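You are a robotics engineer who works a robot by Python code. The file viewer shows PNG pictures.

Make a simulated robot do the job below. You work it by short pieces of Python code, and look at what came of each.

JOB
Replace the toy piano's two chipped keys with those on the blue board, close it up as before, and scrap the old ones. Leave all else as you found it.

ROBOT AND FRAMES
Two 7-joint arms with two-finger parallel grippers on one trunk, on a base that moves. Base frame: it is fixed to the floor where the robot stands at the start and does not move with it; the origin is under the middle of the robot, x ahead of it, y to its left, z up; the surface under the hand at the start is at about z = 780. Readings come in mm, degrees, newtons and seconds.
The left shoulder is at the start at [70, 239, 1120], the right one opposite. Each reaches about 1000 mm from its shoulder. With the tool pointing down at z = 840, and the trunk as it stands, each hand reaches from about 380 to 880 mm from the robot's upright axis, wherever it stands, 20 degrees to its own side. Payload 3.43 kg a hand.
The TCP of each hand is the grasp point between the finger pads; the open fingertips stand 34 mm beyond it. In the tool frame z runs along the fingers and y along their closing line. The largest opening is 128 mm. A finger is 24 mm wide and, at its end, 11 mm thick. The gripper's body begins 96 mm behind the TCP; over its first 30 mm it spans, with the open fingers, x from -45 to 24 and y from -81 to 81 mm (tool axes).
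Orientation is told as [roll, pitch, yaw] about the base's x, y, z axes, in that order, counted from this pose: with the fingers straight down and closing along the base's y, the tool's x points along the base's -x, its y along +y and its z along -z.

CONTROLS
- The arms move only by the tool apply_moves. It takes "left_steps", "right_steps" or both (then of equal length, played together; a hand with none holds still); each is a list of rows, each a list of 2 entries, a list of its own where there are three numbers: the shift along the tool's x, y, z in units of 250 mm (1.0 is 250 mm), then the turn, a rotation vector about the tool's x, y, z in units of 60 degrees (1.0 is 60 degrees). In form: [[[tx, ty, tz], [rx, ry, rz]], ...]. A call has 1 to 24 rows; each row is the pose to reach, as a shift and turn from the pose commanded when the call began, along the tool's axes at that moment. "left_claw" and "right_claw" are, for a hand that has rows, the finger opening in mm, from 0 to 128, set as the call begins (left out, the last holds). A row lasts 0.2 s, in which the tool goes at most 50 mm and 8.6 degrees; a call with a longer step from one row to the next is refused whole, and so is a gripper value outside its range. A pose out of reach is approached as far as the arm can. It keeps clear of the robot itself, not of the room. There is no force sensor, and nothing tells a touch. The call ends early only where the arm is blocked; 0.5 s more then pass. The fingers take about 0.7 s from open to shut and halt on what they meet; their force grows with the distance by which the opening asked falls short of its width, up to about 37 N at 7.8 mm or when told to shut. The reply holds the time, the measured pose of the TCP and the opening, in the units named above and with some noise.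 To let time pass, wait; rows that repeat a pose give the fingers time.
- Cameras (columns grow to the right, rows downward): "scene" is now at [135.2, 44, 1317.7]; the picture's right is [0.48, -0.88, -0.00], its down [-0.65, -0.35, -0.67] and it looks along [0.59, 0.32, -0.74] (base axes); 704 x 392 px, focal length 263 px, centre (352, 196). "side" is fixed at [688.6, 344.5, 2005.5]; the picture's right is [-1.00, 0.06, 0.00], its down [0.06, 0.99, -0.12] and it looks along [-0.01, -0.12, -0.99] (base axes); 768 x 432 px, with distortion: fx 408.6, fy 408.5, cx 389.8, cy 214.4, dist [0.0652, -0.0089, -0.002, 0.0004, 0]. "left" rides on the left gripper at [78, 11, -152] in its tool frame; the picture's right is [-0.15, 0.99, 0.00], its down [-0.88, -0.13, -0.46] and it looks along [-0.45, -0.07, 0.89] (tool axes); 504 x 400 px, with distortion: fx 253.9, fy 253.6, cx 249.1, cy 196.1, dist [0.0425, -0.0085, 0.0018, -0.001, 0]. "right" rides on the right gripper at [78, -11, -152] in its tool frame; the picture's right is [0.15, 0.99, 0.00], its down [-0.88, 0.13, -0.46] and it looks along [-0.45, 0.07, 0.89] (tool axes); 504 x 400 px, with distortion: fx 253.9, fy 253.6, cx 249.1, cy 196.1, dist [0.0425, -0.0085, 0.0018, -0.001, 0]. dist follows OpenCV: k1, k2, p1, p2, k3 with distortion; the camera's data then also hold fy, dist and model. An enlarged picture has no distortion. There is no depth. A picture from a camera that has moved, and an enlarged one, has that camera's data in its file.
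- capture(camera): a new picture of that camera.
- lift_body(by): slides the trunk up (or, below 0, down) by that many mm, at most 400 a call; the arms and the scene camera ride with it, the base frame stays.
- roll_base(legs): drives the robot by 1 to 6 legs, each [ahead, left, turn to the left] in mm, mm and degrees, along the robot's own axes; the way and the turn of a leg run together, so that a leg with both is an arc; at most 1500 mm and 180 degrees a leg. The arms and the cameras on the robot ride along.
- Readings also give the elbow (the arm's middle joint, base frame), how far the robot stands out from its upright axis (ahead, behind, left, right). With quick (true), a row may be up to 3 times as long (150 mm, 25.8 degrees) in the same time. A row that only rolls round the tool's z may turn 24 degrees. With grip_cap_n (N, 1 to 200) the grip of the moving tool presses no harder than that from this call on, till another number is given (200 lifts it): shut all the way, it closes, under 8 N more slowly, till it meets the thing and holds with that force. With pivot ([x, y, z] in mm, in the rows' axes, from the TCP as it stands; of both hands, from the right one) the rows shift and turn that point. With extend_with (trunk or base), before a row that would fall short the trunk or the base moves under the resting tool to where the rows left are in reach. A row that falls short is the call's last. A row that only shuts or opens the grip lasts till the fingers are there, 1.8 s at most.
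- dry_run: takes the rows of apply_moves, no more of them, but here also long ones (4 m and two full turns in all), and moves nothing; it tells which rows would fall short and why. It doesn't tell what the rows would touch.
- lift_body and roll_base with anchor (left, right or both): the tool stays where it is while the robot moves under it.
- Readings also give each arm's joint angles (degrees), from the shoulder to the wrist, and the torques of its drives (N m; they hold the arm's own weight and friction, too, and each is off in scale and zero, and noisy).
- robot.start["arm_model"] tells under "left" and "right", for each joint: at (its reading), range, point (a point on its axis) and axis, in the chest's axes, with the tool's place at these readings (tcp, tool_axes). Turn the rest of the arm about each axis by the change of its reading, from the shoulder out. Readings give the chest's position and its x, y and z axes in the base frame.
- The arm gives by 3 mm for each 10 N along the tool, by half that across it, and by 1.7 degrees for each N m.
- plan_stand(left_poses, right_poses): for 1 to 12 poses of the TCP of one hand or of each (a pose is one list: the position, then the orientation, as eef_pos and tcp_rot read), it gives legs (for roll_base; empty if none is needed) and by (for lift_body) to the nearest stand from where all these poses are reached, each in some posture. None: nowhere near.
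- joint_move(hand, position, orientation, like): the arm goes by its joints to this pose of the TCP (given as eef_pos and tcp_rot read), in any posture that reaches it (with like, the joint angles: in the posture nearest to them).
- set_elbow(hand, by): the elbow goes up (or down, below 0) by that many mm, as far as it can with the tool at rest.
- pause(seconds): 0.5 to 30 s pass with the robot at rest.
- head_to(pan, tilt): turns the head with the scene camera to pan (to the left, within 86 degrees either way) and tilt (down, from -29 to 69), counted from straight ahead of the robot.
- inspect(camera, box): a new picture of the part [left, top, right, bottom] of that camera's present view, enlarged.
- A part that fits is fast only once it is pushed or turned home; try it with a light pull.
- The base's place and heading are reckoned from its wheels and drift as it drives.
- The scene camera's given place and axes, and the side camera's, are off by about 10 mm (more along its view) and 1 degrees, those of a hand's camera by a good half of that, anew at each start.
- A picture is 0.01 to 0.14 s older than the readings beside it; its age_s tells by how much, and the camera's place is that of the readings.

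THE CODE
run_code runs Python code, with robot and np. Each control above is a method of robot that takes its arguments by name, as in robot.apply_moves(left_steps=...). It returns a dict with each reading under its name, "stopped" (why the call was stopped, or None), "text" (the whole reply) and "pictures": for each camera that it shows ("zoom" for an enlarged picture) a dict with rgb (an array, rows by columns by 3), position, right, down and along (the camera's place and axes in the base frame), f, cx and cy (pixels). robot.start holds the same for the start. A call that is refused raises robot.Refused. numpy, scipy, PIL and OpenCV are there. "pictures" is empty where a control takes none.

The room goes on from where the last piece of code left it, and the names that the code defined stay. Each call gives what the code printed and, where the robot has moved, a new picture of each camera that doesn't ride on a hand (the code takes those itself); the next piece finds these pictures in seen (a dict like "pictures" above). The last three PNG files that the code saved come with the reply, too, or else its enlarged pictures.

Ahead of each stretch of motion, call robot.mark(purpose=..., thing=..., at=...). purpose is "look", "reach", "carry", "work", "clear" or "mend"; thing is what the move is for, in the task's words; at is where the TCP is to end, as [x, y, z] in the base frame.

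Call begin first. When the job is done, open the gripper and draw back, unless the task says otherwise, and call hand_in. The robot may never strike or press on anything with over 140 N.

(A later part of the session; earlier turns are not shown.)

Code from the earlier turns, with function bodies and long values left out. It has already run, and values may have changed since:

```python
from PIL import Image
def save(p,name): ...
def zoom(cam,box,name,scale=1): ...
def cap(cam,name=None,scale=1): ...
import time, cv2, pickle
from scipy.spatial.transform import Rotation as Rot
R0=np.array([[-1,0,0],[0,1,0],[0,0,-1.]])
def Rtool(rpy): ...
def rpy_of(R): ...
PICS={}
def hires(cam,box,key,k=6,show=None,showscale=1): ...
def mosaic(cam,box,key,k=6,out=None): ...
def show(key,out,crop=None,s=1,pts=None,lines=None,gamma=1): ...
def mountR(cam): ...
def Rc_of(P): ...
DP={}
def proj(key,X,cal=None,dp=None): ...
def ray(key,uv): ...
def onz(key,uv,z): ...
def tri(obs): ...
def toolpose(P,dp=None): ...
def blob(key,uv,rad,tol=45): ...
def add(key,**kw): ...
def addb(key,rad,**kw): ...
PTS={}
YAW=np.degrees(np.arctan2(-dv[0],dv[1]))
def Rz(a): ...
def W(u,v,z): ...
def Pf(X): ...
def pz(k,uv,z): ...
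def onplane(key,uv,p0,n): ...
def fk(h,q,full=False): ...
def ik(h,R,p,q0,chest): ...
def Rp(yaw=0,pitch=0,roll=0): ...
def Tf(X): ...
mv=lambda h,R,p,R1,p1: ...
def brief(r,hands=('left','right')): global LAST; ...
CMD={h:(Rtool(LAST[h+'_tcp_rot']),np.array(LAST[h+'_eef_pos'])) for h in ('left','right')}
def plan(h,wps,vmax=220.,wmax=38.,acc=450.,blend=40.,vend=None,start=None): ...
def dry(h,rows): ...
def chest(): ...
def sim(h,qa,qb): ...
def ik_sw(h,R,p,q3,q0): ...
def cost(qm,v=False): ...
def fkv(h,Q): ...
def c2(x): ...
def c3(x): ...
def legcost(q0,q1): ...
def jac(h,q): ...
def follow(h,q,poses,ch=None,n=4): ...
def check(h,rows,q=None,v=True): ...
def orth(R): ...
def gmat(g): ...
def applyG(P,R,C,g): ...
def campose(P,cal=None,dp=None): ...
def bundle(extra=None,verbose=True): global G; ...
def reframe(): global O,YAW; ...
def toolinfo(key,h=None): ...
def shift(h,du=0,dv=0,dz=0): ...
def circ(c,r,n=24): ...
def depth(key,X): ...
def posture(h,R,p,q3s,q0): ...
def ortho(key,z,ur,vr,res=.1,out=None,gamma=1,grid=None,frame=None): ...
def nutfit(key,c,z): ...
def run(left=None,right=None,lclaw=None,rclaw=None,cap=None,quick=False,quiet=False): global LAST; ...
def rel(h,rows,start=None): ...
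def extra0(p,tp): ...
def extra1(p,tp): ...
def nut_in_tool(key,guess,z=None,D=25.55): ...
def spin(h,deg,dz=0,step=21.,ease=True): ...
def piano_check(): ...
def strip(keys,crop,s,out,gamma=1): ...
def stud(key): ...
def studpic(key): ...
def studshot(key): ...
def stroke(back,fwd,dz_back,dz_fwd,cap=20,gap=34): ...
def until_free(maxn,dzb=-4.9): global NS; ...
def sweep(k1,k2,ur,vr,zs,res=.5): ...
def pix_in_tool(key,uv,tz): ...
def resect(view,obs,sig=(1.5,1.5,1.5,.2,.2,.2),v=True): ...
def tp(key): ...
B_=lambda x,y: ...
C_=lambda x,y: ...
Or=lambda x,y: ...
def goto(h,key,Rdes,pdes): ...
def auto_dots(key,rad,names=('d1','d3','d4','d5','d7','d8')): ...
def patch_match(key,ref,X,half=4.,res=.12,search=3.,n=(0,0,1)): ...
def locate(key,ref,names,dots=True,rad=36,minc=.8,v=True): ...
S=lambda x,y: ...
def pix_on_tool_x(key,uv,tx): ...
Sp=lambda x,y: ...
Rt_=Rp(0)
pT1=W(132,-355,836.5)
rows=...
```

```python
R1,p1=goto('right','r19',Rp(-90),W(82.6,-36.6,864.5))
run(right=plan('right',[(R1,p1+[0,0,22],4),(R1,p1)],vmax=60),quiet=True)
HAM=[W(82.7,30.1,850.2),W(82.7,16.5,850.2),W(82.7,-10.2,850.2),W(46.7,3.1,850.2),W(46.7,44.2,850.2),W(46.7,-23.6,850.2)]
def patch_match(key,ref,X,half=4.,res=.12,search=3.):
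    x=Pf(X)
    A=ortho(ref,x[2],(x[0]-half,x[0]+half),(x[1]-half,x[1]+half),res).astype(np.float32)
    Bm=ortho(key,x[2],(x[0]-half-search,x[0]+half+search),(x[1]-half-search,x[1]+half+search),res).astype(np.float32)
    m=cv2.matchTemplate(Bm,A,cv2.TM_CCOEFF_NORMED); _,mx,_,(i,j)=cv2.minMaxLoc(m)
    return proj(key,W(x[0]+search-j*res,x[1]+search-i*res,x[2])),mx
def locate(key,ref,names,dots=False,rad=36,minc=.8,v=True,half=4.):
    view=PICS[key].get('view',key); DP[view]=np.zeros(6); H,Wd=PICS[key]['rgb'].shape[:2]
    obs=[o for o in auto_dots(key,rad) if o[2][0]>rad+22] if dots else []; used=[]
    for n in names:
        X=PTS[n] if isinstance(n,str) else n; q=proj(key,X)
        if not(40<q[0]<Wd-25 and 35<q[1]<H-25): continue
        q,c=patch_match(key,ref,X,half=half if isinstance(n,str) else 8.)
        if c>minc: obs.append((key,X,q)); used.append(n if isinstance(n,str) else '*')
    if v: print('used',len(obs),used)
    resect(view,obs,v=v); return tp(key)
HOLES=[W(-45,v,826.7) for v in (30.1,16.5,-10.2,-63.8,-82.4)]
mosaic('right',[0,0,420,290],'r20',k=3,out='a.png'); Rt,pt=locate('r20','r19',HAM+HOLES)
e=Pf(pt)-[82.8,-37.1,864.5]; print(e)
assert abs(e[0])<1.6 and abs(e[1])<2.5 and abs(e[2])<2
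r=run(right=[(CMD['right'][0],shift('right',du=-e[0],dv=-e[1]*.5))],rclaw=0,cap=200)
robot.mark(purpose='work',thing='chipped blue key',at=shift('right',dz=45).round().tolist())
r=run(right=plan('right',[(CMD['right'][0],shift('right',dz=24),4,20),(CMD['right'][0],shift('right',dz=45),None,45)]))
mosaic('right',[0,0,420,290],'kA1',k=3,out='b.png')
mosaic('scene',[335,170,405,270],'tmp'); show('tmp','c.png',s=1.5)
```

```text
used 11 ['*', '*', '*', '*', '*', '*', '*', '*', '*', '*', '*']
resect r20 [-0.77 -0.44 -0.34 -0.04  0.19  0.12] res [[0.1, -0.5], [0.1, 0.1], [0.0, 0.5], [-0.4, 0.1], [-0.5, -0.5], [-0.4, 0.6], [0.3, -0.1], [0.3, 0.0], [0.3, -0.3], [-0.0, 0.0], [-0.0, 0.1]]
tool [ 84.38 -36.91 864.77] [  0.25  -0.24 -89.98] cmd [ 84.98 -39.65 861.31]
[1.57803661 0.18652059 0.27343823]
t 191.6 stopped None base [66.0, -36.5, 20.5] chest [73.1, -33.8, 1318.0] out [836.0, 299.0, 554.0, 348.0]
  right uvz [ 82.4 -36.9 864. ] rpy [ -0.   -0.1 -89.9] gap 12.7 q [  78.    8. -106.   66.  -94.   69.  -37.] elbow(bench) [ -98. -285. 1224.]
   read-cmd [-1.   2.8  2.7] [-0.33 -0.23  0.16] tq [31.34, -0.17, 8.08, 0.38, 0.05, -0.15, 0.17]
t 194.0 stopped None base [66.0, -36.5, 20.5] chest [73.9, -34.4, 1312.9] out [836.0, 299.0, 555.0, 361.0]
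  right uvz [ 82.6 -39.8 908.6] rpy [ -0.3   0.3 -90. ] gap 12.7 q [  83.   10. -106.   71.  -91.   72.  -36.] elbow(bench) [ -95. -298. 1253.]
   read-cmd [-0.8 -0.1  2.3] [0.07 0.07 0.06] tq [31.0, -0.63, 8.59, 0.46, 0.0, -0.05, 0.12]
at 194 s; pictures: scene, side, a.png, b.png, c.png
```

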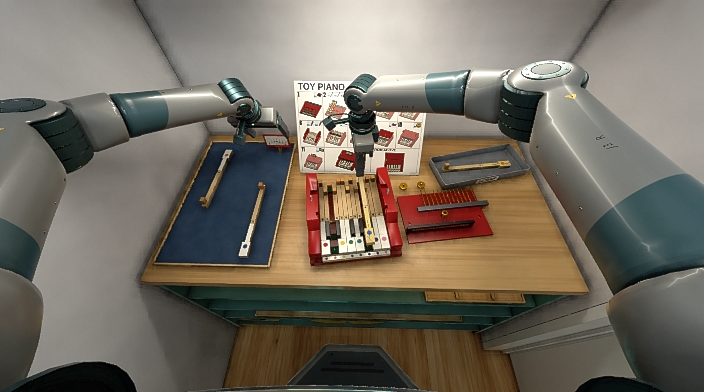

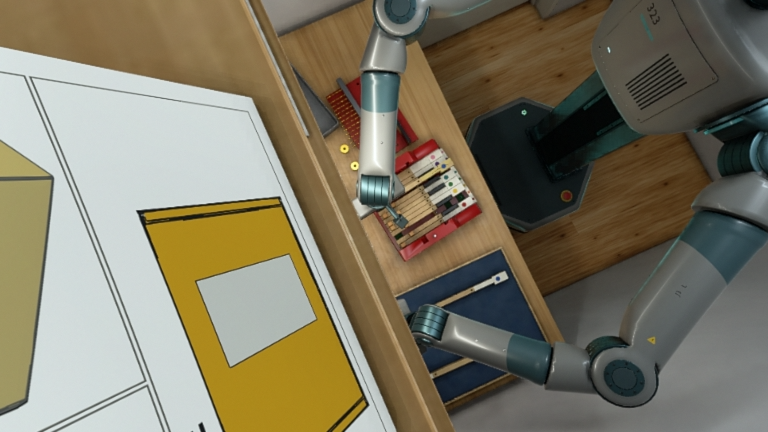

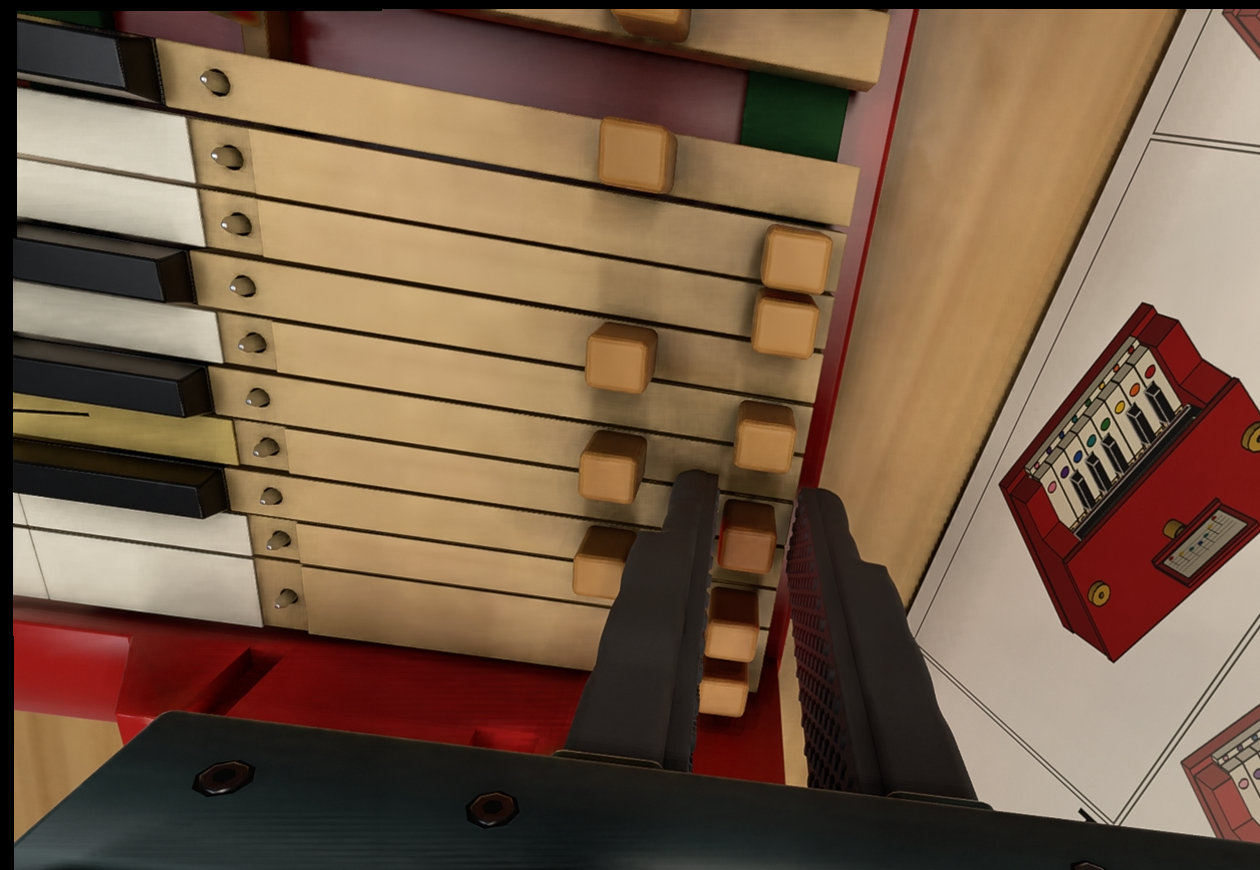

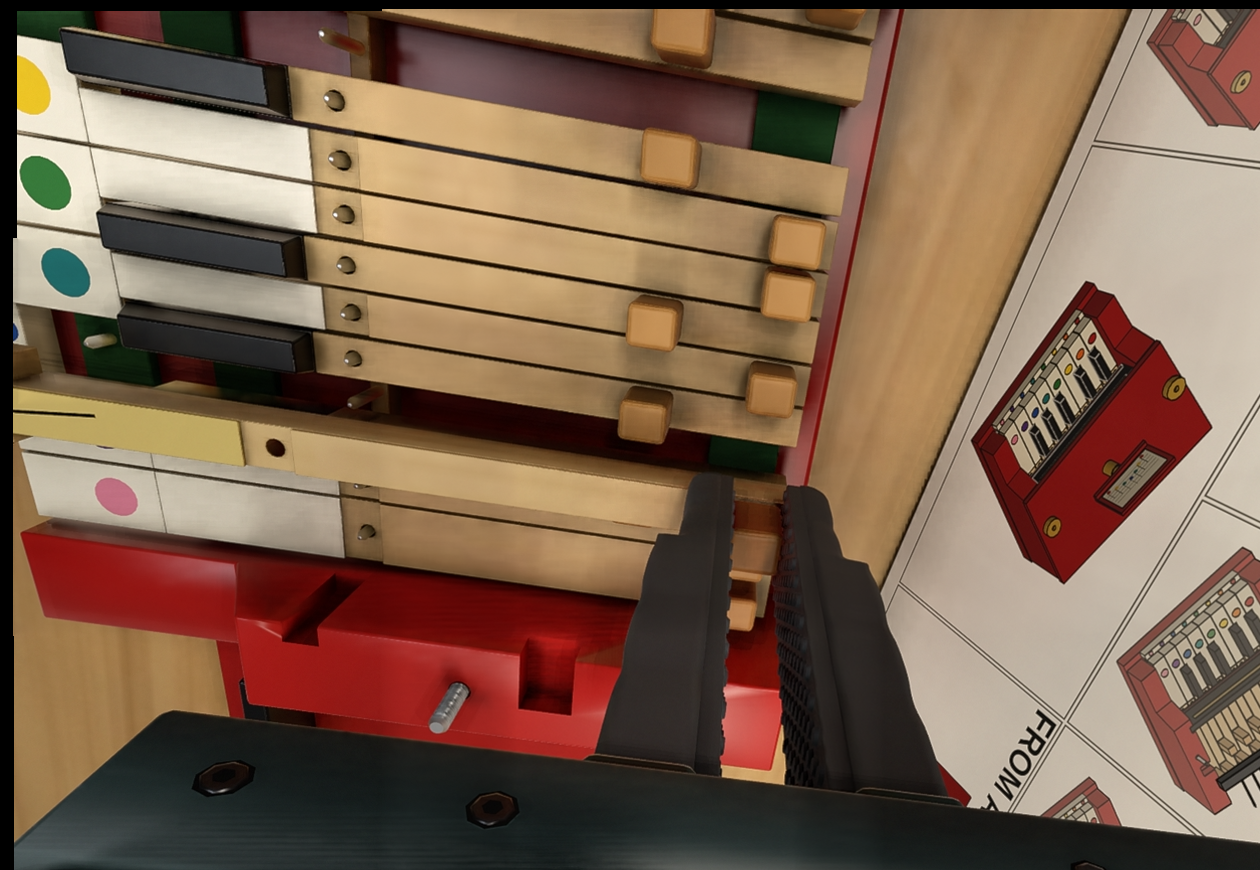

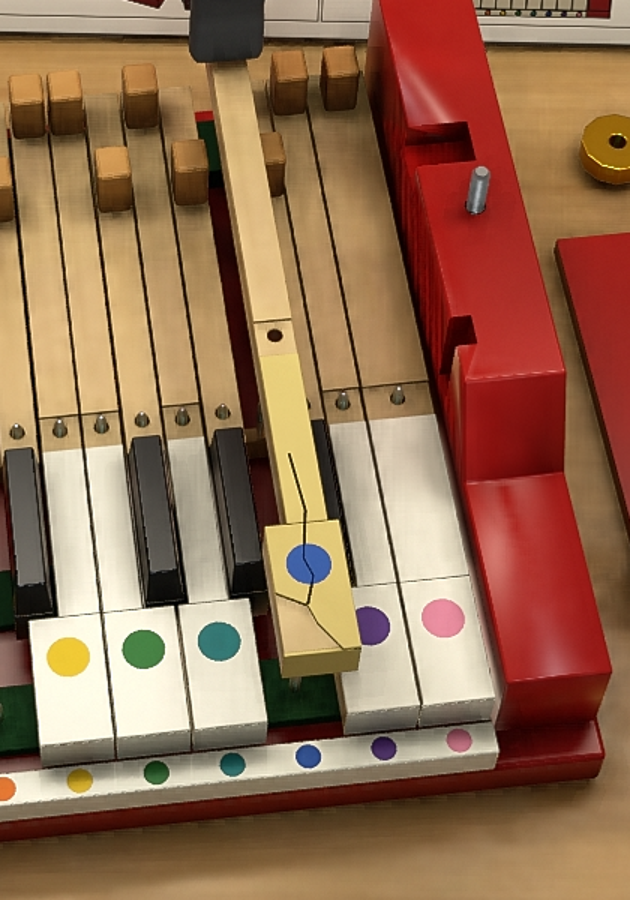

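```python
Rt_=Rp(1.0); pT2=W(101,-358,835.0)
rows=plan('right',[(CMD['right'][0],W(83.5,-40,952),20),(Rp(-1),W(100,-350,930),40),(Rt_,pT2+[0,0,16],8),(Rt_,pT2,None,40)])
ok,Q,E=check('right',rows); assert ok; dry('right',rows)
print([(Pf(p).round().tolist(),Pf(p+R@np.array([0,-238,52.]))[:2].round().tolist()) for R,p in rows])
robot.mark(purpose='carry',thing='chipped blue key',at=pT2.round().tolist())
r=run(right=rows)
mosaic('scene',[420,130,540,205],'tmp'); show('tmp','b.png',s=1.5)
mosaic('side',[350,130,490,270],'sd10'); PICS['sd10']['view']='sd'
ortho('sd10',828,(-165,105),(-100,100),.2,'c.png',grid=10)
mosaic('scene',[295,160,410,275],'s8',out='a.png')
```

```text
right 19 rows; end q [  76.   30. -104.   54.  -88.   65. -164.] margins [84. 32. 42. 52. 74. 41.  8.] elbow b -465.0 -294.0 zmin 1209.0 end elbow [-143. -442. 1209.]
right 19 every row is in reach
[([83.0, -40.0, 915.0], [-155.0, -39.0]), ([84.0, -41.0, 939.0], [-155.0, -41.0]), ([85.0, -60.0, 951.0], [-152.0, -85.0]), ([86.0, -86.0, 949.0], [-146.0, -140.0]), ([87.0, -112.0, 947.0], [-136.0, -195.0]), ([89.0, -137.0, 945.0], [-122.0, -249.0]), ([90.0, -163.0, 943.0], [-104.0, -301.0]), ([91.0, -189.0, 941.0], [-84.0, -350.0]), ([93.0, -214.0, 940.0], [-60.0, -397.0]), ([94.0, -240.0, 938.0], [-34.0, -441.0]), ([96.0, -266.0, 936.0], [-6.0, -481.0]), ([97.0, -291.0, 934.0], [24.0, -518.0]), ([98.0, -317.0, 932.0], [55.0, -551.0]), ([100.0, -342.0, 920.0], [86.0, -580.0]), ([101.0, -354.0, 886.0], [101.0, -592.0]), ([101.0, -357.0, 860.0], [104.0, -595.0]), ([101.0, -358.0, 849.0], [105.0, -596.0]), ([101.0, -358.0, 841.0], [105.0, -596.0]), ([101.0, -358.0, 835.0], [105.0, -596.0])]
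t 198.9 stopped None base [66.0, -36.5, 20.5] chest [75.0, -35.3, 1315.9] out [836.0, 299.0, 554.0, 507.0]
  right uvz [ 100.  -357.3  836.3] rpy [-0.1 -0.1  1. ] gap 12.7 q [  76.   30. -104.   56.  -89.   66. -162.] elbow(bench) [-148. -446. 1215.]
   read-cmd [-1.   0.7  1.3] [-0.1  -0.1   0.04] tq [30.21, 3.01, 7.0, -0.17, -0.08, -0.07, 0.1]
at 199 s; pictures: scene, side, b.png, c.png, a.png
```

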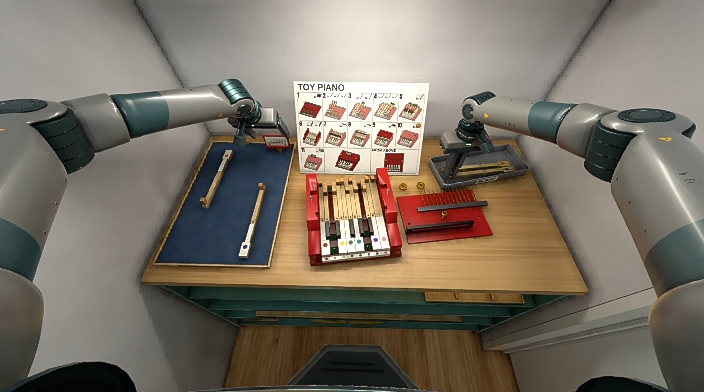

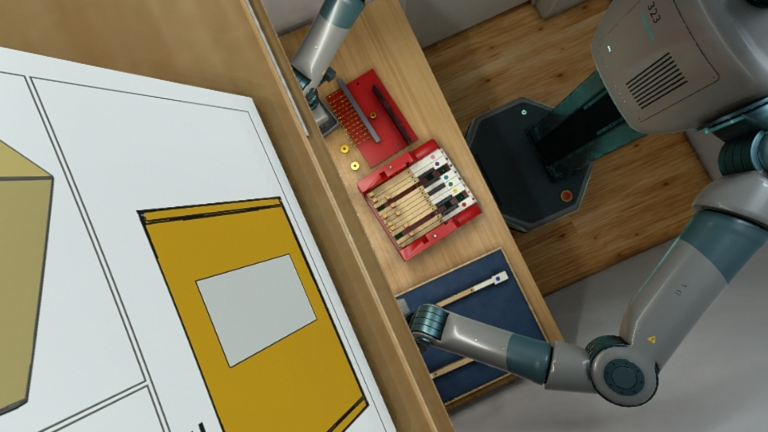

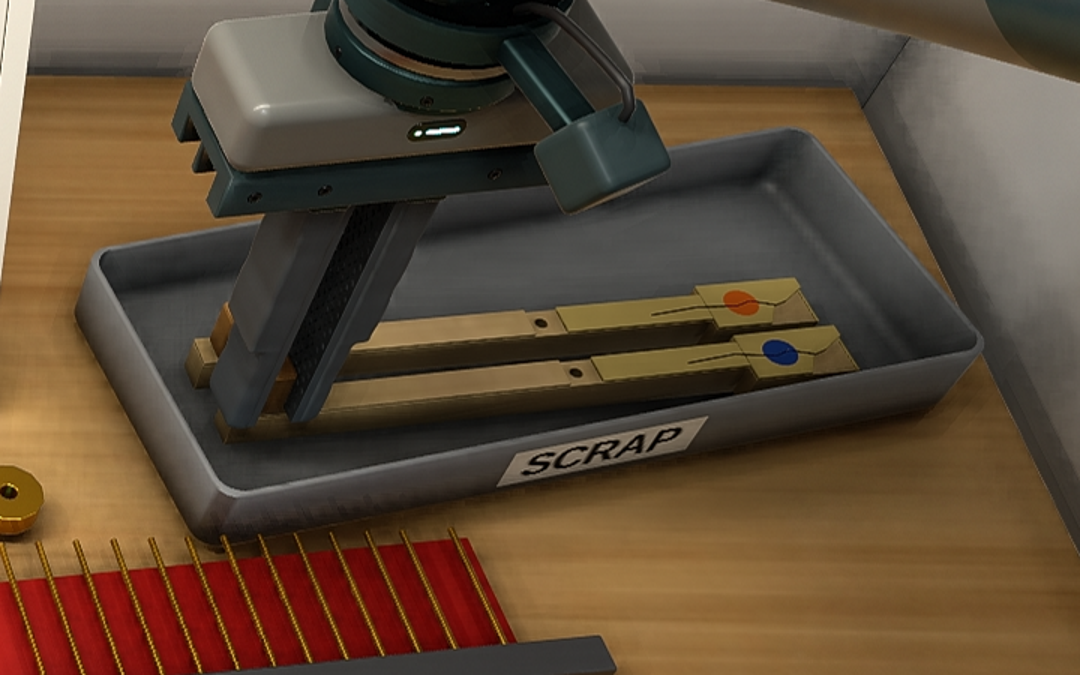

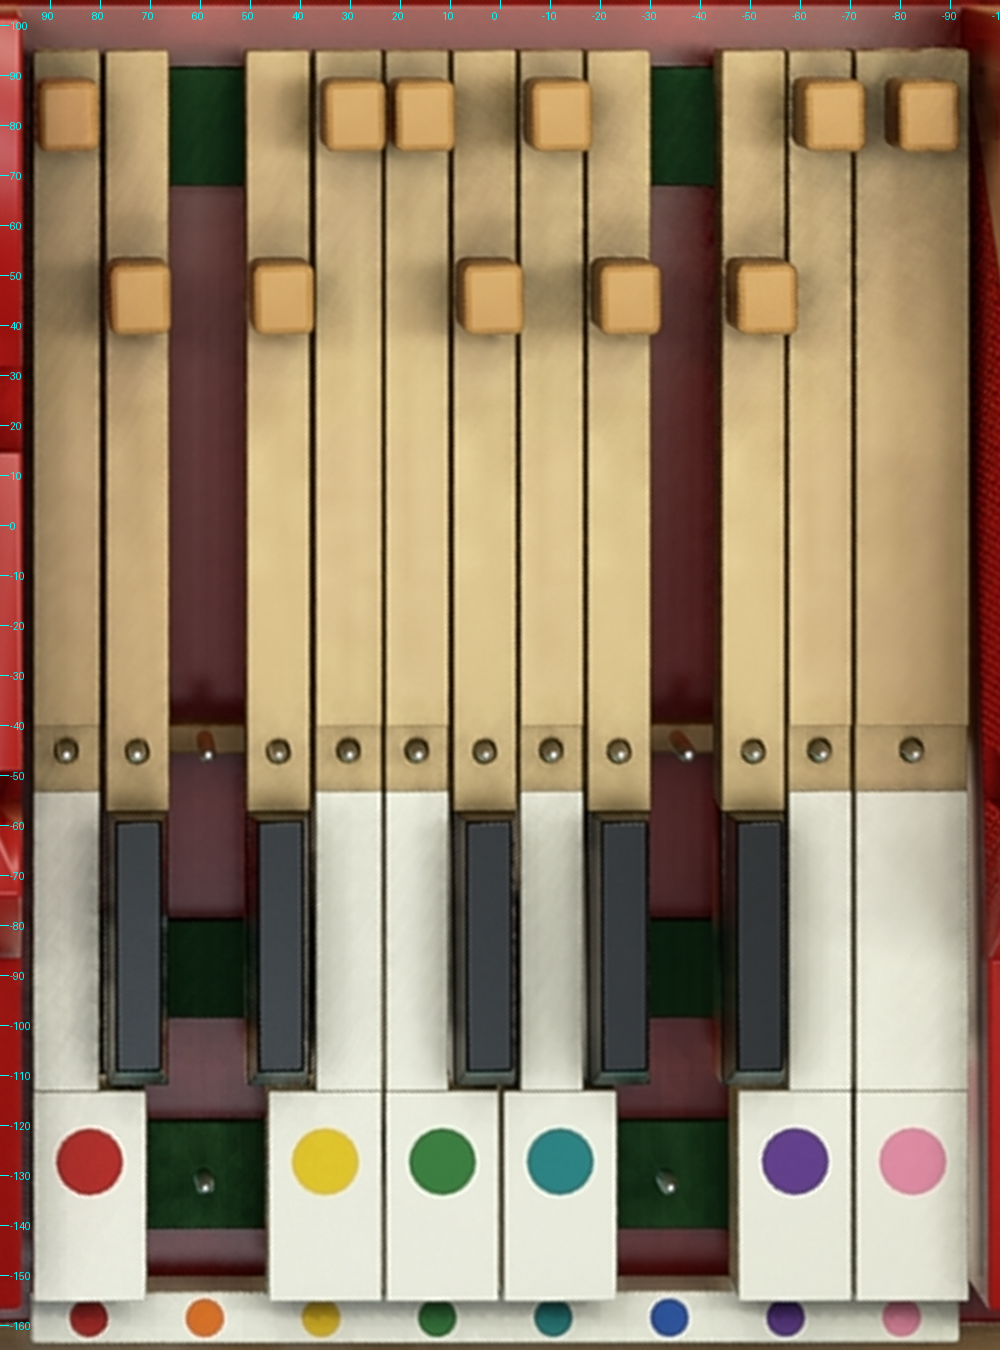

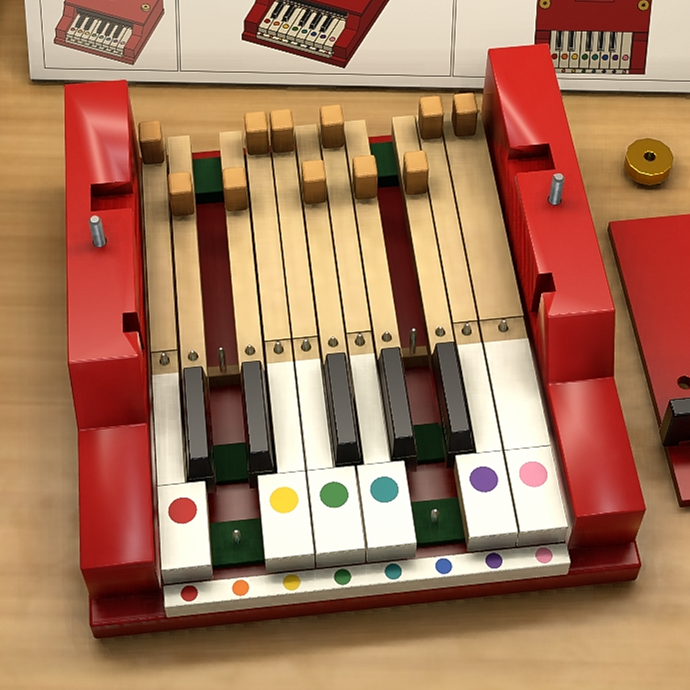

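```python
robot.mark(purpose='clear',thing='chipped blue key',at=W(85,-350,900).round().tolist())
rows=[CMD['right']]*2+plan('right',[(Rt_,W(101,-358,868),10),(Rp(-10),W(85,-350,905))],vmax=120)
assert check('right',rows)[0]; r=run(right=rows,rclaw=21)
def Rk(ang,phi=0,side=-90):
    """tool on a key whose head-to-hammer direction is ang (piano frame); phi>0 leans the wrist to the key's +v side"""
    return Rz(YAW+ang)@Rot.from_euler('x',-phi,degrees=True).as_matrix()@Rz(side)@R0
Rc,pc=chest()
print('now'); posture('left',*CMD['left'],(-98,-70,-50,-35,-20,-5),LAST['left_joint angles'])
for phi in (0,12,20):
    R=Rk(171,phi); print('phi',phi,((R[:,2])@Rz(YAW)).round(2))
    for z in (841,900):
        posture('left',R,W(73,457,z-11)-11*R[:,2],(0,-15,-30,-50),[30,30,-20,80,-140,100,100])
```

```text
right 7 rows; end q [  82.   35. -104.   67.  -89.   70. -145.] margins [88. 52. 43. 51. 75. 45.  8.] elbow b -479.0 -442.0 zmin 1210.0 end elbow [-152. -479. 1256.]
t 201.0 stopped None base [66.0, -36.5, 20.5] chest [75.0, -35.5, 1315.9] out [836.0, 299.0, 553.0, 545.0]
  right uvz [  84.9 -349.6  905.4] rpy [ 0.1 -0.2 -9.8] gap 20.7 q [  82.   36. -104.   69.  -90.   70. -144.] elbow(bench) [-157. -484. 1259.]
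   read-cmd [-0.1  0.4  0.4] [ 0.06 -0.21  0.24] tq [29.87, 2.12, 9.04, -0.12, 0.15, 0.1, 0.05]
now
    [  77.   37.  -98.   74. -120.   50. -129.] 0.0 elbow [-166.  450. 1230.]
    [  62.   36.  -70.   74. -131.   62. -140.] 0.0 elbow [-189.  444. 1155.]
    [  53.   31.  -50.   74. -140.   71. -149.] 0.0 elbow [-203.  419. 1102.]
    [  47.   25.  -35.   74. -149.   76. -157.] 0.0 elbow [-212.  386. 1065.]
    [  43.   18.  -20.   74. -159.   81. -167.] 0.0 elbow [-217.  340. 1034.]
    [  41.   13.  -12.   74. -164.   83. -173.] 7.4 elbow [-218.  313. 1023.]
phi 0 [ 0.  0. -1.]
    [  27.   28.   -0.   81. -154.  109.  -96.] 0.0 elbow [-316.  421.  996.]
    [  29.   38.  -15.   81. -139.  102.  -85.] 0.0 elbow [-325.  476. 1031.]
    [  33.   46.  -30.   81. -127.   94.  -78.] 0.0 elbow [-325.  514. 1071.]
    [  42.   53.  -50.   81. -116.   85.  -72.] 0.0 elbow [-315.  545. 1123.]
    [  30.   30.   -0.   86. -151.  116.  -94.] 0.0 elbow [-304.  433. 1012.]
    [  32.   40.  -15.   86. -135.  108.  -82.] 0.0 elbow [-317.  491. 1051.]
    [  36.   49.  -30.   86. -124.  100.  -75.] 0.0 elbow [-319.  529. 1095.]
    [  46.   56.  -50.   86. -113.   90.  -69.] 0.0 elbow [-314.  559. 1150.]
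phi 12 [ 0.03  0.21 -0.98]
    [  26.   27.   -5.   85. -164.  109.  -93.] 5.6 elbow [-320.  412.  988.]
    [  28.   33.  -15.   85. -155.  106.  -85.] 0.0 elbow [-322.  448. 1010.]
    [  32.   42.  -30.   85. -142.  100.  -75.] 0.0 elbow [-319.  493. 1052.]
    [  41.   49.  -50.   85. -130.   92.  -66.] 0.0 elbow [-307.  529. 1107.]
    [  29.   28.   -4.   90. -164.  117.  -94.] 3.7 elbow [-304.  416. 1000.]
    [  31.   36.  -15.   90. -151.  113.  -83.] 0.0 elbow [-310.  463. 1030.]
    [  36.   45.  -30.   90. -138.  107.  -73.] 0.0 elbow [-311.  508. 1076.]
    [  45.   52.  -50.   90. -126.   97.  -64.] 0.0 elbow [-303.  543. 1134.]
phi 20 [ 0.05  0.34 -0.94]
    [  27.   31.  -16.   87. -164.  108.  -85.] 16.3 elbow [-322.  432.  999.]
    [  27.   31.  -17.   87. -164.  108.  -84.] 1.9 elbow [-320.  434. 1001.]
    [  31.   39.  -30.   87. -152.  104.  -74.] 0.0 elbow [-315.  475. 1037.]
    [  40.   47.  -50.   87. -139.   97.  -63.] 0.0 elbow [-300.  514. 1093.]
    [  30.   31.  -13.   92. -164.  116.  -87.] 13.6 elbow [-308.  436. 1010.]
    [  30.   32.  -15.   92. -163.  116.  -85.] 0.0 elbow [-307.  440. 1014.]
    [  35.   41.  -30.   92. -149.  111.  -73.] 0.0 elbow [-305.  490. 1060.]
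    [  45.   49.  -50.   92. -135.  103.  -62.] 0.0 elbow [-295.  529. 1119.]
at 201 s; pictures: scene, side
```

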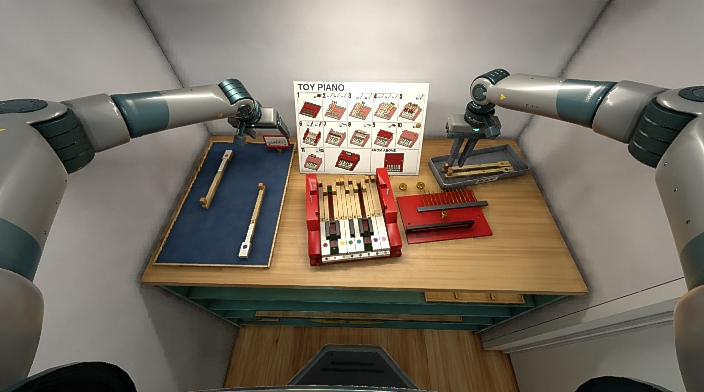

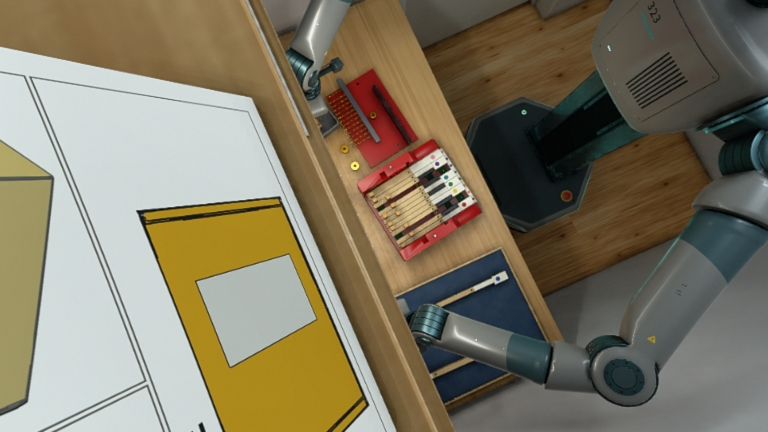

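```python
def simtrip(dz,q3,show_=True):
    Rc,pc=chest(); ch=(Rc,pc+[0,0,dz]); R,p=CMD['left']
    q,e=ik_sw('left',R,p-[0,0,dz],q3,np.array(LAST['left_joint angles'])); print('dz',dz,'start',q.round(),round(e,1),Tf(Rc@fk('left',q,True)[2][3]+ch[1]).round())
    legs=[plan('left',[(Rp(20,15),W(190,330,925),60),(Rp(78),W(78,450,900),25),(Rp(81),W(73,457,841))])]
    legs.append(plan('left',[(Rp(81),W(73,457,885),15),(Rp(95),W(100,340,945),50),(Rp(175),W(95,230,950),60),(Rp(270),W(83,58,950),25),(Rp(270),W(83,58,865))],start=legs[-1][-1]))
    legs.append(plan('left',[(Rp(270),W(83,58,945),25),(Rp(261.5),W(113,281,930),30),(Rp(261.5),W(113,281,841))],start=legs[-1][-1]))
    legs.append(plan('left',[(Rp(261.5),W(113,281,945),30),(Rp(270),W(83,-37,950),25),(Rp(270),W(83,-37,865))],start=legs[-1][-1]))
    for rows in legs:
        o=follow('left',q,rows,ch); q=o[-1][0]; Q=np.array([x[0] for x in o]); E=np.array([x[1] for x in o])
        print('   end q',q.round(),'max b',E[:,1].max().round(),'max q6',Q[:,5].max().round(),'min q5',Q[:,4].min().round(),'min q4',Q[:,3].min().round(),'min q2',Q[:,1].min().round(),'q7',Q[:,6].min().round(),Q[:,6].max().round())
for dz,q3 in ((0,-25),(80,-25),(80,-35),(130,-25),(130,-40)): simtrip(dz,q3)
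```

```text
dz 0 start [  44.   21.  -25.   74. -155.   79. -163.] 0.0 [-216.  357. 1044.]
   end q [  28.   23.    8.   81. -162.  111. -102.] max b 395.0 max q6 118.0 min q5 -162.0 min q4 75.0 min q2 21.0 q7 -162.0 -102.0
   end q [  42.  -34.   33.   75. -226.  100.   81.] max b 393.0 max q6 128.0 min q5 -229.0 min q4 75.0 min q2 -36.0 q7 -102.0 81.0
   end q [  43.  -16.   40.   77. -217.  103.   56.] max b 125.0 max q6 114.0 min q5 -229.0 min q4 76.0 min q2 -36.0 q7 53.0 80.0
   end q [  45.  -38.   31.   63. -228.   95.   93.] max b 124.0 max q6 115.0 min q5 -230.0 min q4 63.0 min q2 -40.0 q7 53.0 93.0
dz 80 start [  40.   18.  -25.   65. -158.   69. -166.] 0.0 [-228.  340. 1103.]
   end q [  26.   21.    7.   71. -164.  100. -104.] max b 384.0 max q6 107.0 min q5 -164.0 min q4 66.0 min q2 18.0 q7 -164.0 -104.0
   end q [  40.  -32.   35.   66. -224.   90.   84.] max b 382.0 max q6 117.0 min q5 -227.0 min q4 66.0 min q2 -34.0 q7 -104.0 84.0
   end q [  40.  -14.   42.   67. -214.   92.   59.] max b 140.0 max q6 104.0 min q5 -227.0 min q4 67.0 min q2 -34.0 q7 56.0 84.0
   end q [  44.  -35.   34.   53. -227.   85.   97.] max b 138.0 max q6 106.0 min q5 -229.0 min q4 53.0 min q2 -38.0 q7 56.0 97.0
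dz 80 start [  43.   22.  -35.   65. -152.   66. -159.] 0.0 [-223.  366. 1121.]
   end q [  25.   28.   -5.   71. -152.   96.  -96.] max b 428.0 max q6 103.0 min q5 -153.0 min q4 66.0 min q2 23.0 q7 -158.0 -96.0
   end q [  37.  -27.   25.   66. -216.   94.   89.] max b 427.0 max q6 117.0 min q5 -218.0 min q4 66.0 min q2 -29.0 q7 -95.0 89.0
   end q [  37.   -9.   31.   67. -205.   96.   65.] max b 167.0 max q6 108.0 min q5 -218.0 min q4 67.0 min q2 -29.0 q7 63.0 89.0
   end q [  41.  -31.   23.   53. -218.   88.  100.] max b 165.0 max q6 110.0 min q5 -220.0 min q4 53.0 min q2 -34.0 q7 62.0 100.0
dz 130 start [  40.   16.  -25.   58. -158.   62. -167.] 0.0 [-230.  327. 1146.]
   end q [  26.   20.    6.   63. -164.   92. -105.] max b 377.0 max q6 100.0 min q5 -164.0 min q4 59.0 min q2 17.0 q7 -165.0 -105.0
   end q [  39.  -29.   37.   58. -223.   83.   87.] max b 376.0 max q6 110.0 min q5 -225.0 min q4 58.0 min q2 -33.0 q7 -105.0 87.0
   end q [  39.  -11.   42.   58. -213.   85.   62.] max b 156.0 max q6 98.0 min q5 -225.0 min q4 58.0 min q2 -32.0 q7 59.0 86.0
   end q [  44.  -31.   35.   42. -226.   78.  101.] max b 153.0 max q6 100.0 min q5 -227.0 min q4 42.0 min q2 -36.0 q7 58.0 101.0
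dz 130 start [  43.   22.  -40.   58. -150.   58. -159.] 0.0 [-221.  359. 1168.]
   end q [  26.   30.  -12.   63. -148.   87.  -95.] max b 436.0 max q6 94.0 min q5 -151.0 min q4 59.0 min q2 22.0 q7 -157.0 -94.0
   end q [  35.  -23.   20.   58. -210.   89.   94.] max b 435.0 max q6 110.0 min q5 -211.0 min q4 58.0 min q2 -25.0 q7 -94.0 94.0
   end q [  35.   -5.   26.   58. -199.   89.   70.] max b 193.0 max q6 103.0 min q5 -211.0 min q4 58.0 min q2 -25.0 q7 68.0 94.0
   end q [  42.  -26.   18.   42. -212.   82.  106.] max b 192.0 max q6 105.0 min q5 -214.0 min q4 42.0 min q2 -30.0 q7 68.0 106.0
at 201 s; pictures: none, as the robot has not moved
```

```python
mosaic('scene',[145,132,305,275],'s9b',k=6,out='a.png')
P=mosaic('side',[350,130,560,415],'sd11',k=4,out='b.png'); P['view']='sd'
p=robot.capture(camera='scene')['pictures']['scene']; Image.fromarray(np.asarray(p['rgb'])).resize((1408,784),Image.BICUBIC).save('c.png')
print(LAST['left_joint angles'],LAST['chest position'])
print(robot.start['arm_model']['left'])
```

```text
[77.4, 37.6, -98.3, 76.0, -120.9, 50.6, -127.6] [75.0, -35.5, 1315.9]
{'at': [107.46, -4.43, 67.96, 88.34, 72.03, 112.83, 89.0], 'range': [[-66.0, 170.0], [-23.0, 147.0], [-147.0, 147.0], [2.0, 144.0], [-164.0, 164.0], [-115.0, 115.0], [-172.0, 172.0]], 'point': [[64.5, 162.2, 0.8], [64.5, 238.4, 0.9], [186.6, 228.4, 39.9], [469.8, 235.3, 143.4], [498.8, 331.1, 194.8], [494.5, 542.0, 283.8], [495.0, 542.0, 228.8]], 'axis': [[0.0, -1.0, -0.001], [-0.3047, -0.0009, 0.9525], [-0.9496, 0.0775, -0.3037], [-0.31, -0.3751, 0.8736], [0.0188, -0.9211, -0.3888], [-0.9998, -0.0167, -0.0088], [-0.0087, -0.001, 1.0]], 'slides': [False, False, False, False, False, False, False], 'tcp': [496.6, 542.2, 47.8], 'tool_axes': [[-1.0, 0.0008, -0.0087], [0.0008,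 1.0, 0.001], [0.0087, 0.001, -1.0]]}
at 201 s; pictures: a.png, b.png, c.png
```

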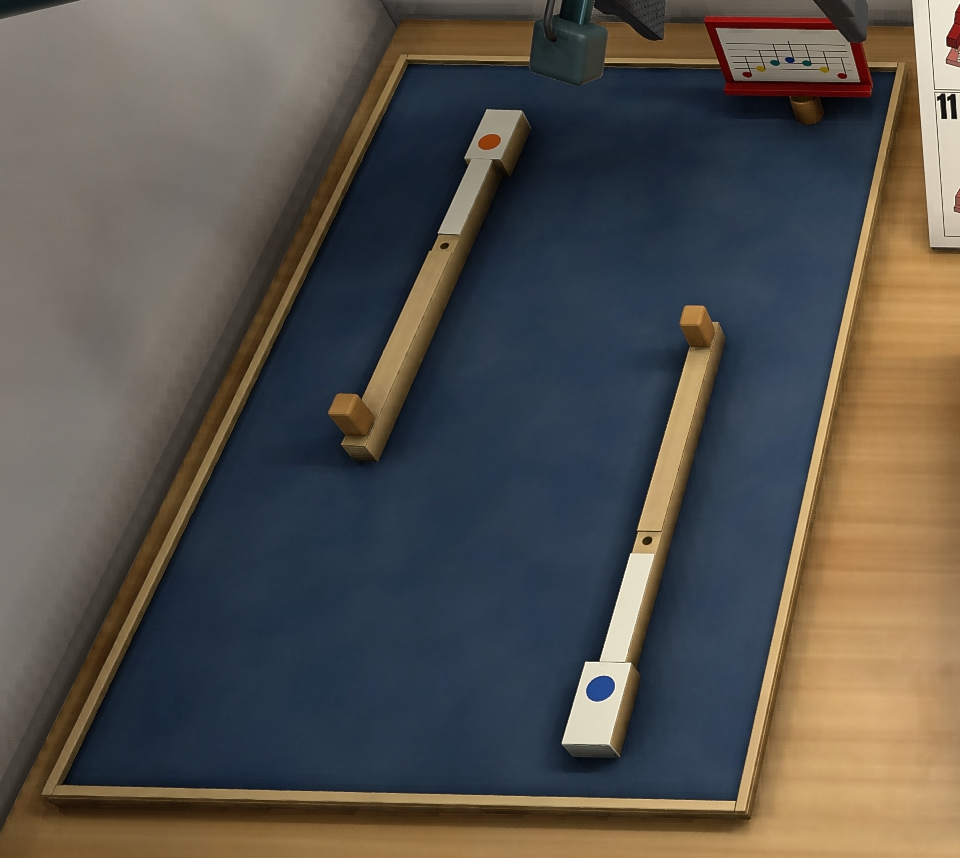

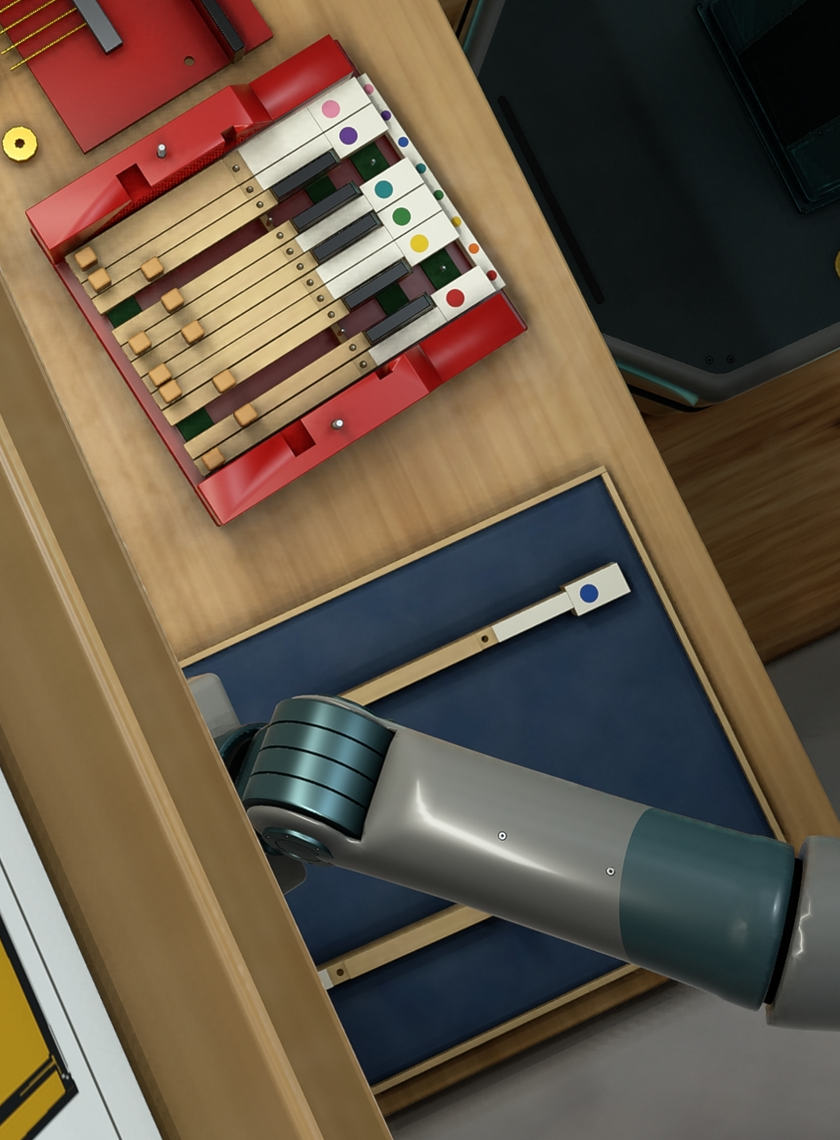

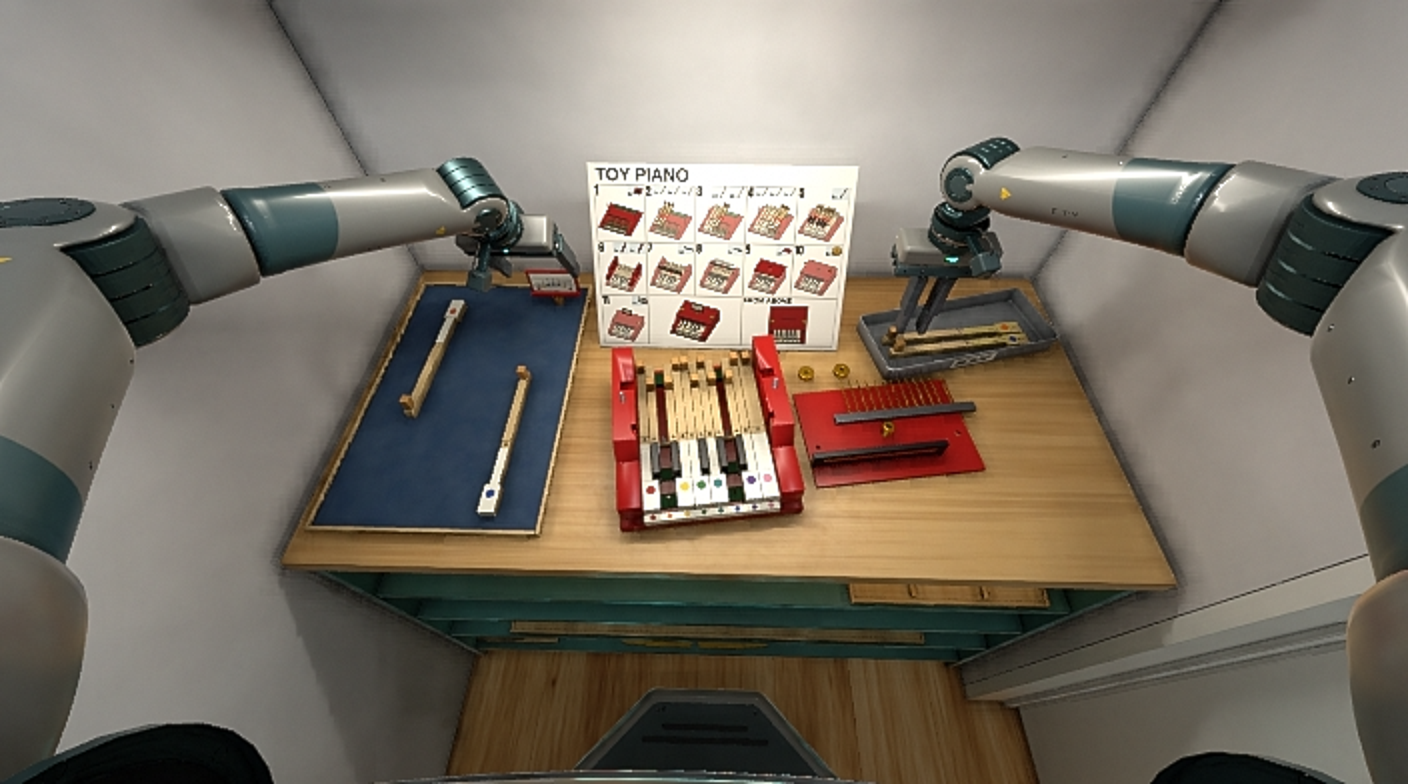

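```python
for dz,q3 in [(0,-30),(60,-35),(80,-35),(80,-45),(100,-45),(100,-55)]:
    simtrip(dz,q3)
Rc,pc=chest()
print('postures at orange pick')
for dz in (0,80,100):
    print('dz',dz)
    for q3 in (0,-10,-20,-30):
        q,e=ik_sw('left',Rp(81),W(73,457,841-dz),q3,np.array([40,30,-20,90,-150,100,-80.]))
        print('   ',q.round(),round(e,1),Tf(Rc@fk('left',q,True)[2][3]+pc+[0,0,dz]).round())
print('postures at D')
for dz in (0,80,100):
    print('dz',dz)
    for q3 in (-40,-55,-70,-85,-100):
        q,e=ik_sw('left',Rp(270),W(83,58,865-dz),q3,np.array([60,30,-80,80,-130,80,140.]))
        print('   ',q.round(),round(e,1),Tf(Rc@fk('left',q,True)[2][3]+pc+[0,0,dz]).round())
```

```text
dz 0 start [  45.   23.  -30.   74. -152.   78. -160.] 0.0 [-214.  372. 1054.]
   end q [  27.   27.    2.   81. -156.  110.  -97.] max b 419.0 max q6 116.0 min q5 -156.0 min q4 75.0 min q2 23.0 q7 -158.0 -97.0
   end q [  40.  -32.   28.   75. -222.  102.   83.] max b 418.0 max q6 128.0 min q5 -225.0 min q4 75.0 min q2 -33.0 q7 -97.0 83.0
   end q [  41.  -13.   35.   77. -212.  105.   59.] max b 139.0 max q6 116.0 min q5 -225.0 min q4 76.0 min q2 -33.0 q7 56.0 83.0
   end q [  44.  -36.   26.   63. -224.   97.   95.] max b 139.0 max q6 118.0 min q5 -226.0 min q4 63.0 min q2 -38.0 q7 56.0 95.0
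dz 60 start [  44.   23.  -35.   68. -151.   69. -159.] 0.0 [-221.  372. 1106.]
   end q [  26.   29.   -5.   74. -151.   99.  -95.] max b 432.0 max q6 106.0 min q5 -152.0 min q4 69.0 min q2 24.0 q7 -157.0 -95.0
   end q [  37.  -28.   24.   69. -216.   97.   88.] max b 431.0 max q6 120.0 min q5 -218.0 min q4 69.0 min q2 -30.0 q7 -95.0 88.0
   end q [  37.  -10.   31.   70. -206.   99.   64.] max b 163.0 max q6 111.0 min q5 -218.0 min q4 70.0 min q2 -30.0 q7 62.0 88.0
   end q [  41.  -32.   22.   56. -218.   91.   99.] max b 162.0 max q6 113.0 min q5 -220.0 min q4 56.0 min q2 -34.0 q7 62.0 99.0
dz 80 start [  43.   22.  -35.   65. -152.   66. -159.] 0.0 [-223.  366. 1121.]
   end q [  25.   28.   -5.   71. -152.   96.  -96.] max b 428.0 max q6 103.0 min q5 -153.0 min q4 66.0 min q2 23.0 q7 -158.0 -96.0
   end q [  37.  -27.   25.   66. -216.   94.   89.] max b 427.0 max q6 117.0 min q5 -218.0 min q4 66.0 min q2 -29.0 q7 -95.0 89.0
   end q [  37.   -9.   31.   67. -205.   96.   65.] max b 167.0 max q6 108.0 min q5 -218.0 min q4 67.0 min q2 -29.0 q7 63.0 89.0
   end q [  41.  -31.   23.   53. -218.   88.  100.] max b 165.0 max q6 110.0 min q5 -220.0 min q4 53.0 min q2 -34.0 q7 62.0 100.0
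dz 80 start [  46.   26.  -45.   65. -146.   63. -154.] 0.0 [-216.  387. 1141.]
   end q [  27.   35.  -18.   71. -141.   91.  -88.] max b 469.0 max q6 98.0 min q5 -147.0 min q4 66.0 min q2 26.0 q7 -152.0 -88.0
   end q [  34.  -21.   12.   66. -204.   98.   96.] max b 469.0 max q6 117.0 min q5 -205.0 min q4 66.0 min q2 -22.0 q7 -88.0 96.0
   end q [  34.   -3.   19.   67. -193.   99.   73.] max b 206.0 max q6 112.0 min q5 -205.0 min q4 67.0 min q2 -22.0 q7 72.0 96.0
   end q [  40.  -26.   10.   53. -206.   92.  106.] max b 205.0 max q6 114.0 min q5 -208.0 min q4 53.0 min q2 -28.0 q7 72.0 106.0
dz 100 start [  46.   25.  -45.   63. -147.   61. -155.] 0.0 [-217.  380. 1155.]
   end q [  27.   34.  -18.   68. -142.   89.  -89.] max b 463.0 max q6 95.0 min q5 -147.0 min q4 63.0 min q2 25.0 q7 -153.0 -89.0
   end q [  34.  -21.   12.   63. -204.   95.   97.] max b 462.0 max q6 114.0 min q5 -205.0 min q4 63.0 min q2 -22.0 q7 -89.0 97.0
   end q [  34.   -3.   19.   64. -193.   95.   73.] max b 207.0 max q6 109.0 min q5 -206.0 min q4 64.0 min q2 -22.0 q7 72.0 96.0
   end q [  40.  -26.   11.   49. -206.   89.  107.] max b 206.0 max q6 111.0 min q5 -208.0 min q4 49.0 min q2 -28.0 q7 72.0 107.0
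dz 100 start [  49.   28.  -55.   63. -142.   58. -150.] 0.0 [-209.  396. 1176.]
   end q [  31.   40.  -32.   68. -132.   83.  -83.] max b 494.0 max q6 89.0 min q5 -142.0 min q4 63.0 min q2 28.0 q7 -148.0 -83.0
   end q [  34.  -13.   -2.   63. -190.   98.  106.] max b 495.0 max q6 113.0 min q5 -190.0 min q4 63.0 min q2 -14.0 q7 -83.0 106.0
   end q [  32.    4.    5.   64. -179.   96.   83.] max b 257.0 max q6 111.0 min q5 -190.0 min q4 64.0 min q2 -14.0 q7 83.0 106.0
   end q [  40.  -20.   -4.   49. -192.   91.  114.] max b 257.0 max q6 113.0 min q5 -193.0 min q4 49.0 min q2 -21.0 q7 83.0 114.0
postures at orange pick
dz 0
    [  27.   28.   -0.   81. -154.  109.  -96.] 0.0 [-316.  421.  996.]
    [  28.   35.  -10.   81. -143.  105.  -88.] 0.0 [-323.  459. 1018.]
    [  30.   41.  -20.   81. -135.   99.  -82.] 0.0 [-326.  490. 1044.]
    [  33.   46.  -30.   81. -127.   94.  -78.] 0.0 [-325.  514. 1071.]
dz 80
    [  25.   25.   -0.   71. -157.   98.  -99.] 0.0 [-323.  402. 1060.]
    [  26.   31.  -10.   71. -148.   95.  -93.] 0.0 [-328.  435. 1078.]
    [  28.   36.  -20.   71. -139.   91.  -87.] 0.0 [-328.  464. 1099.]
    [  30.   41.  -30.   71. -132.   86.  -83.] 0.0 [-325.  487. 1121.]
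dz 100
    [  25.   24.   -0.   68. -158.   95. -100.] 0.0 [-322.  397. 1078.]
    [  26.   30.  -10.   68. -149.   92.  -94.] 0.0 [-326.  429. 1094.]
    [  27.   35.  -20.   68. -140.   88.  -89.] 0.0 [-327.  456. 1114.]
    [  30.   39.  -30.   68. -133.   84.  -84.] 0.0 [-323.  479. 1135.]
postures at D
dz 0
    [  45.    8.  -40.   75. -147.  107.  135.] 0.0 [-199.  255. 1031.]
    [  51.   14.  -55.   75. -133.   99.  144.] 0.0 [-176.  294. 1067.]
    [  59.   17.  -70.   75. -121.   91.  150.] 0.0 [-154.  319. 1111.]
    [  67.   19.  -85.   75. -110.   82.  155.] 0.0 [-134.  329. 1158.]
    [  76.   19. -100.   75. -100.   73.  157.] 0.0 [-116.  327. 1207.]
dz 80
    [  41.    6.  -40.   66. -151.   97.  131.] 0.0 [-217.  241. 1090.]
    [  47.   11.  -55.   66. -138.   91.  139.] 0.0 [-194.  274. 1120.]
    [  54.   14.  -70.   66. -126.   84.  145.] 0.0 [-170.  296. 1155.]
    [  61.   16.  -85.   66. -115.   76.  150.] 0.0 [-148.  306. 1195.]
    [  68.   16. -100.   66. -104.   68.  153.] 0.0 [-128.  304. 1236.]
dz 100
    [  41.    5.  -40.   63. -152.   94.  130.] 0.0 [-220.  236. 1107.]
    [  46.   10.  -55.   63. -139.   89.  138.] 0.0 [-197.  268. 1134.]
    [  53.   13.  -70.   63. -127.   82.  144.] 0.0 [-174.  288. 1168.]
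    [  60.   15.  -85.   63. -115.   74.  148.] 0.0 [-152.  298. 1205.]
    [  67.   14. -100.   63. -104.   66.  152.] 0.0 [-132.  296. 1244.]
at 201 s; pictures: none, as the robot has not moved
```

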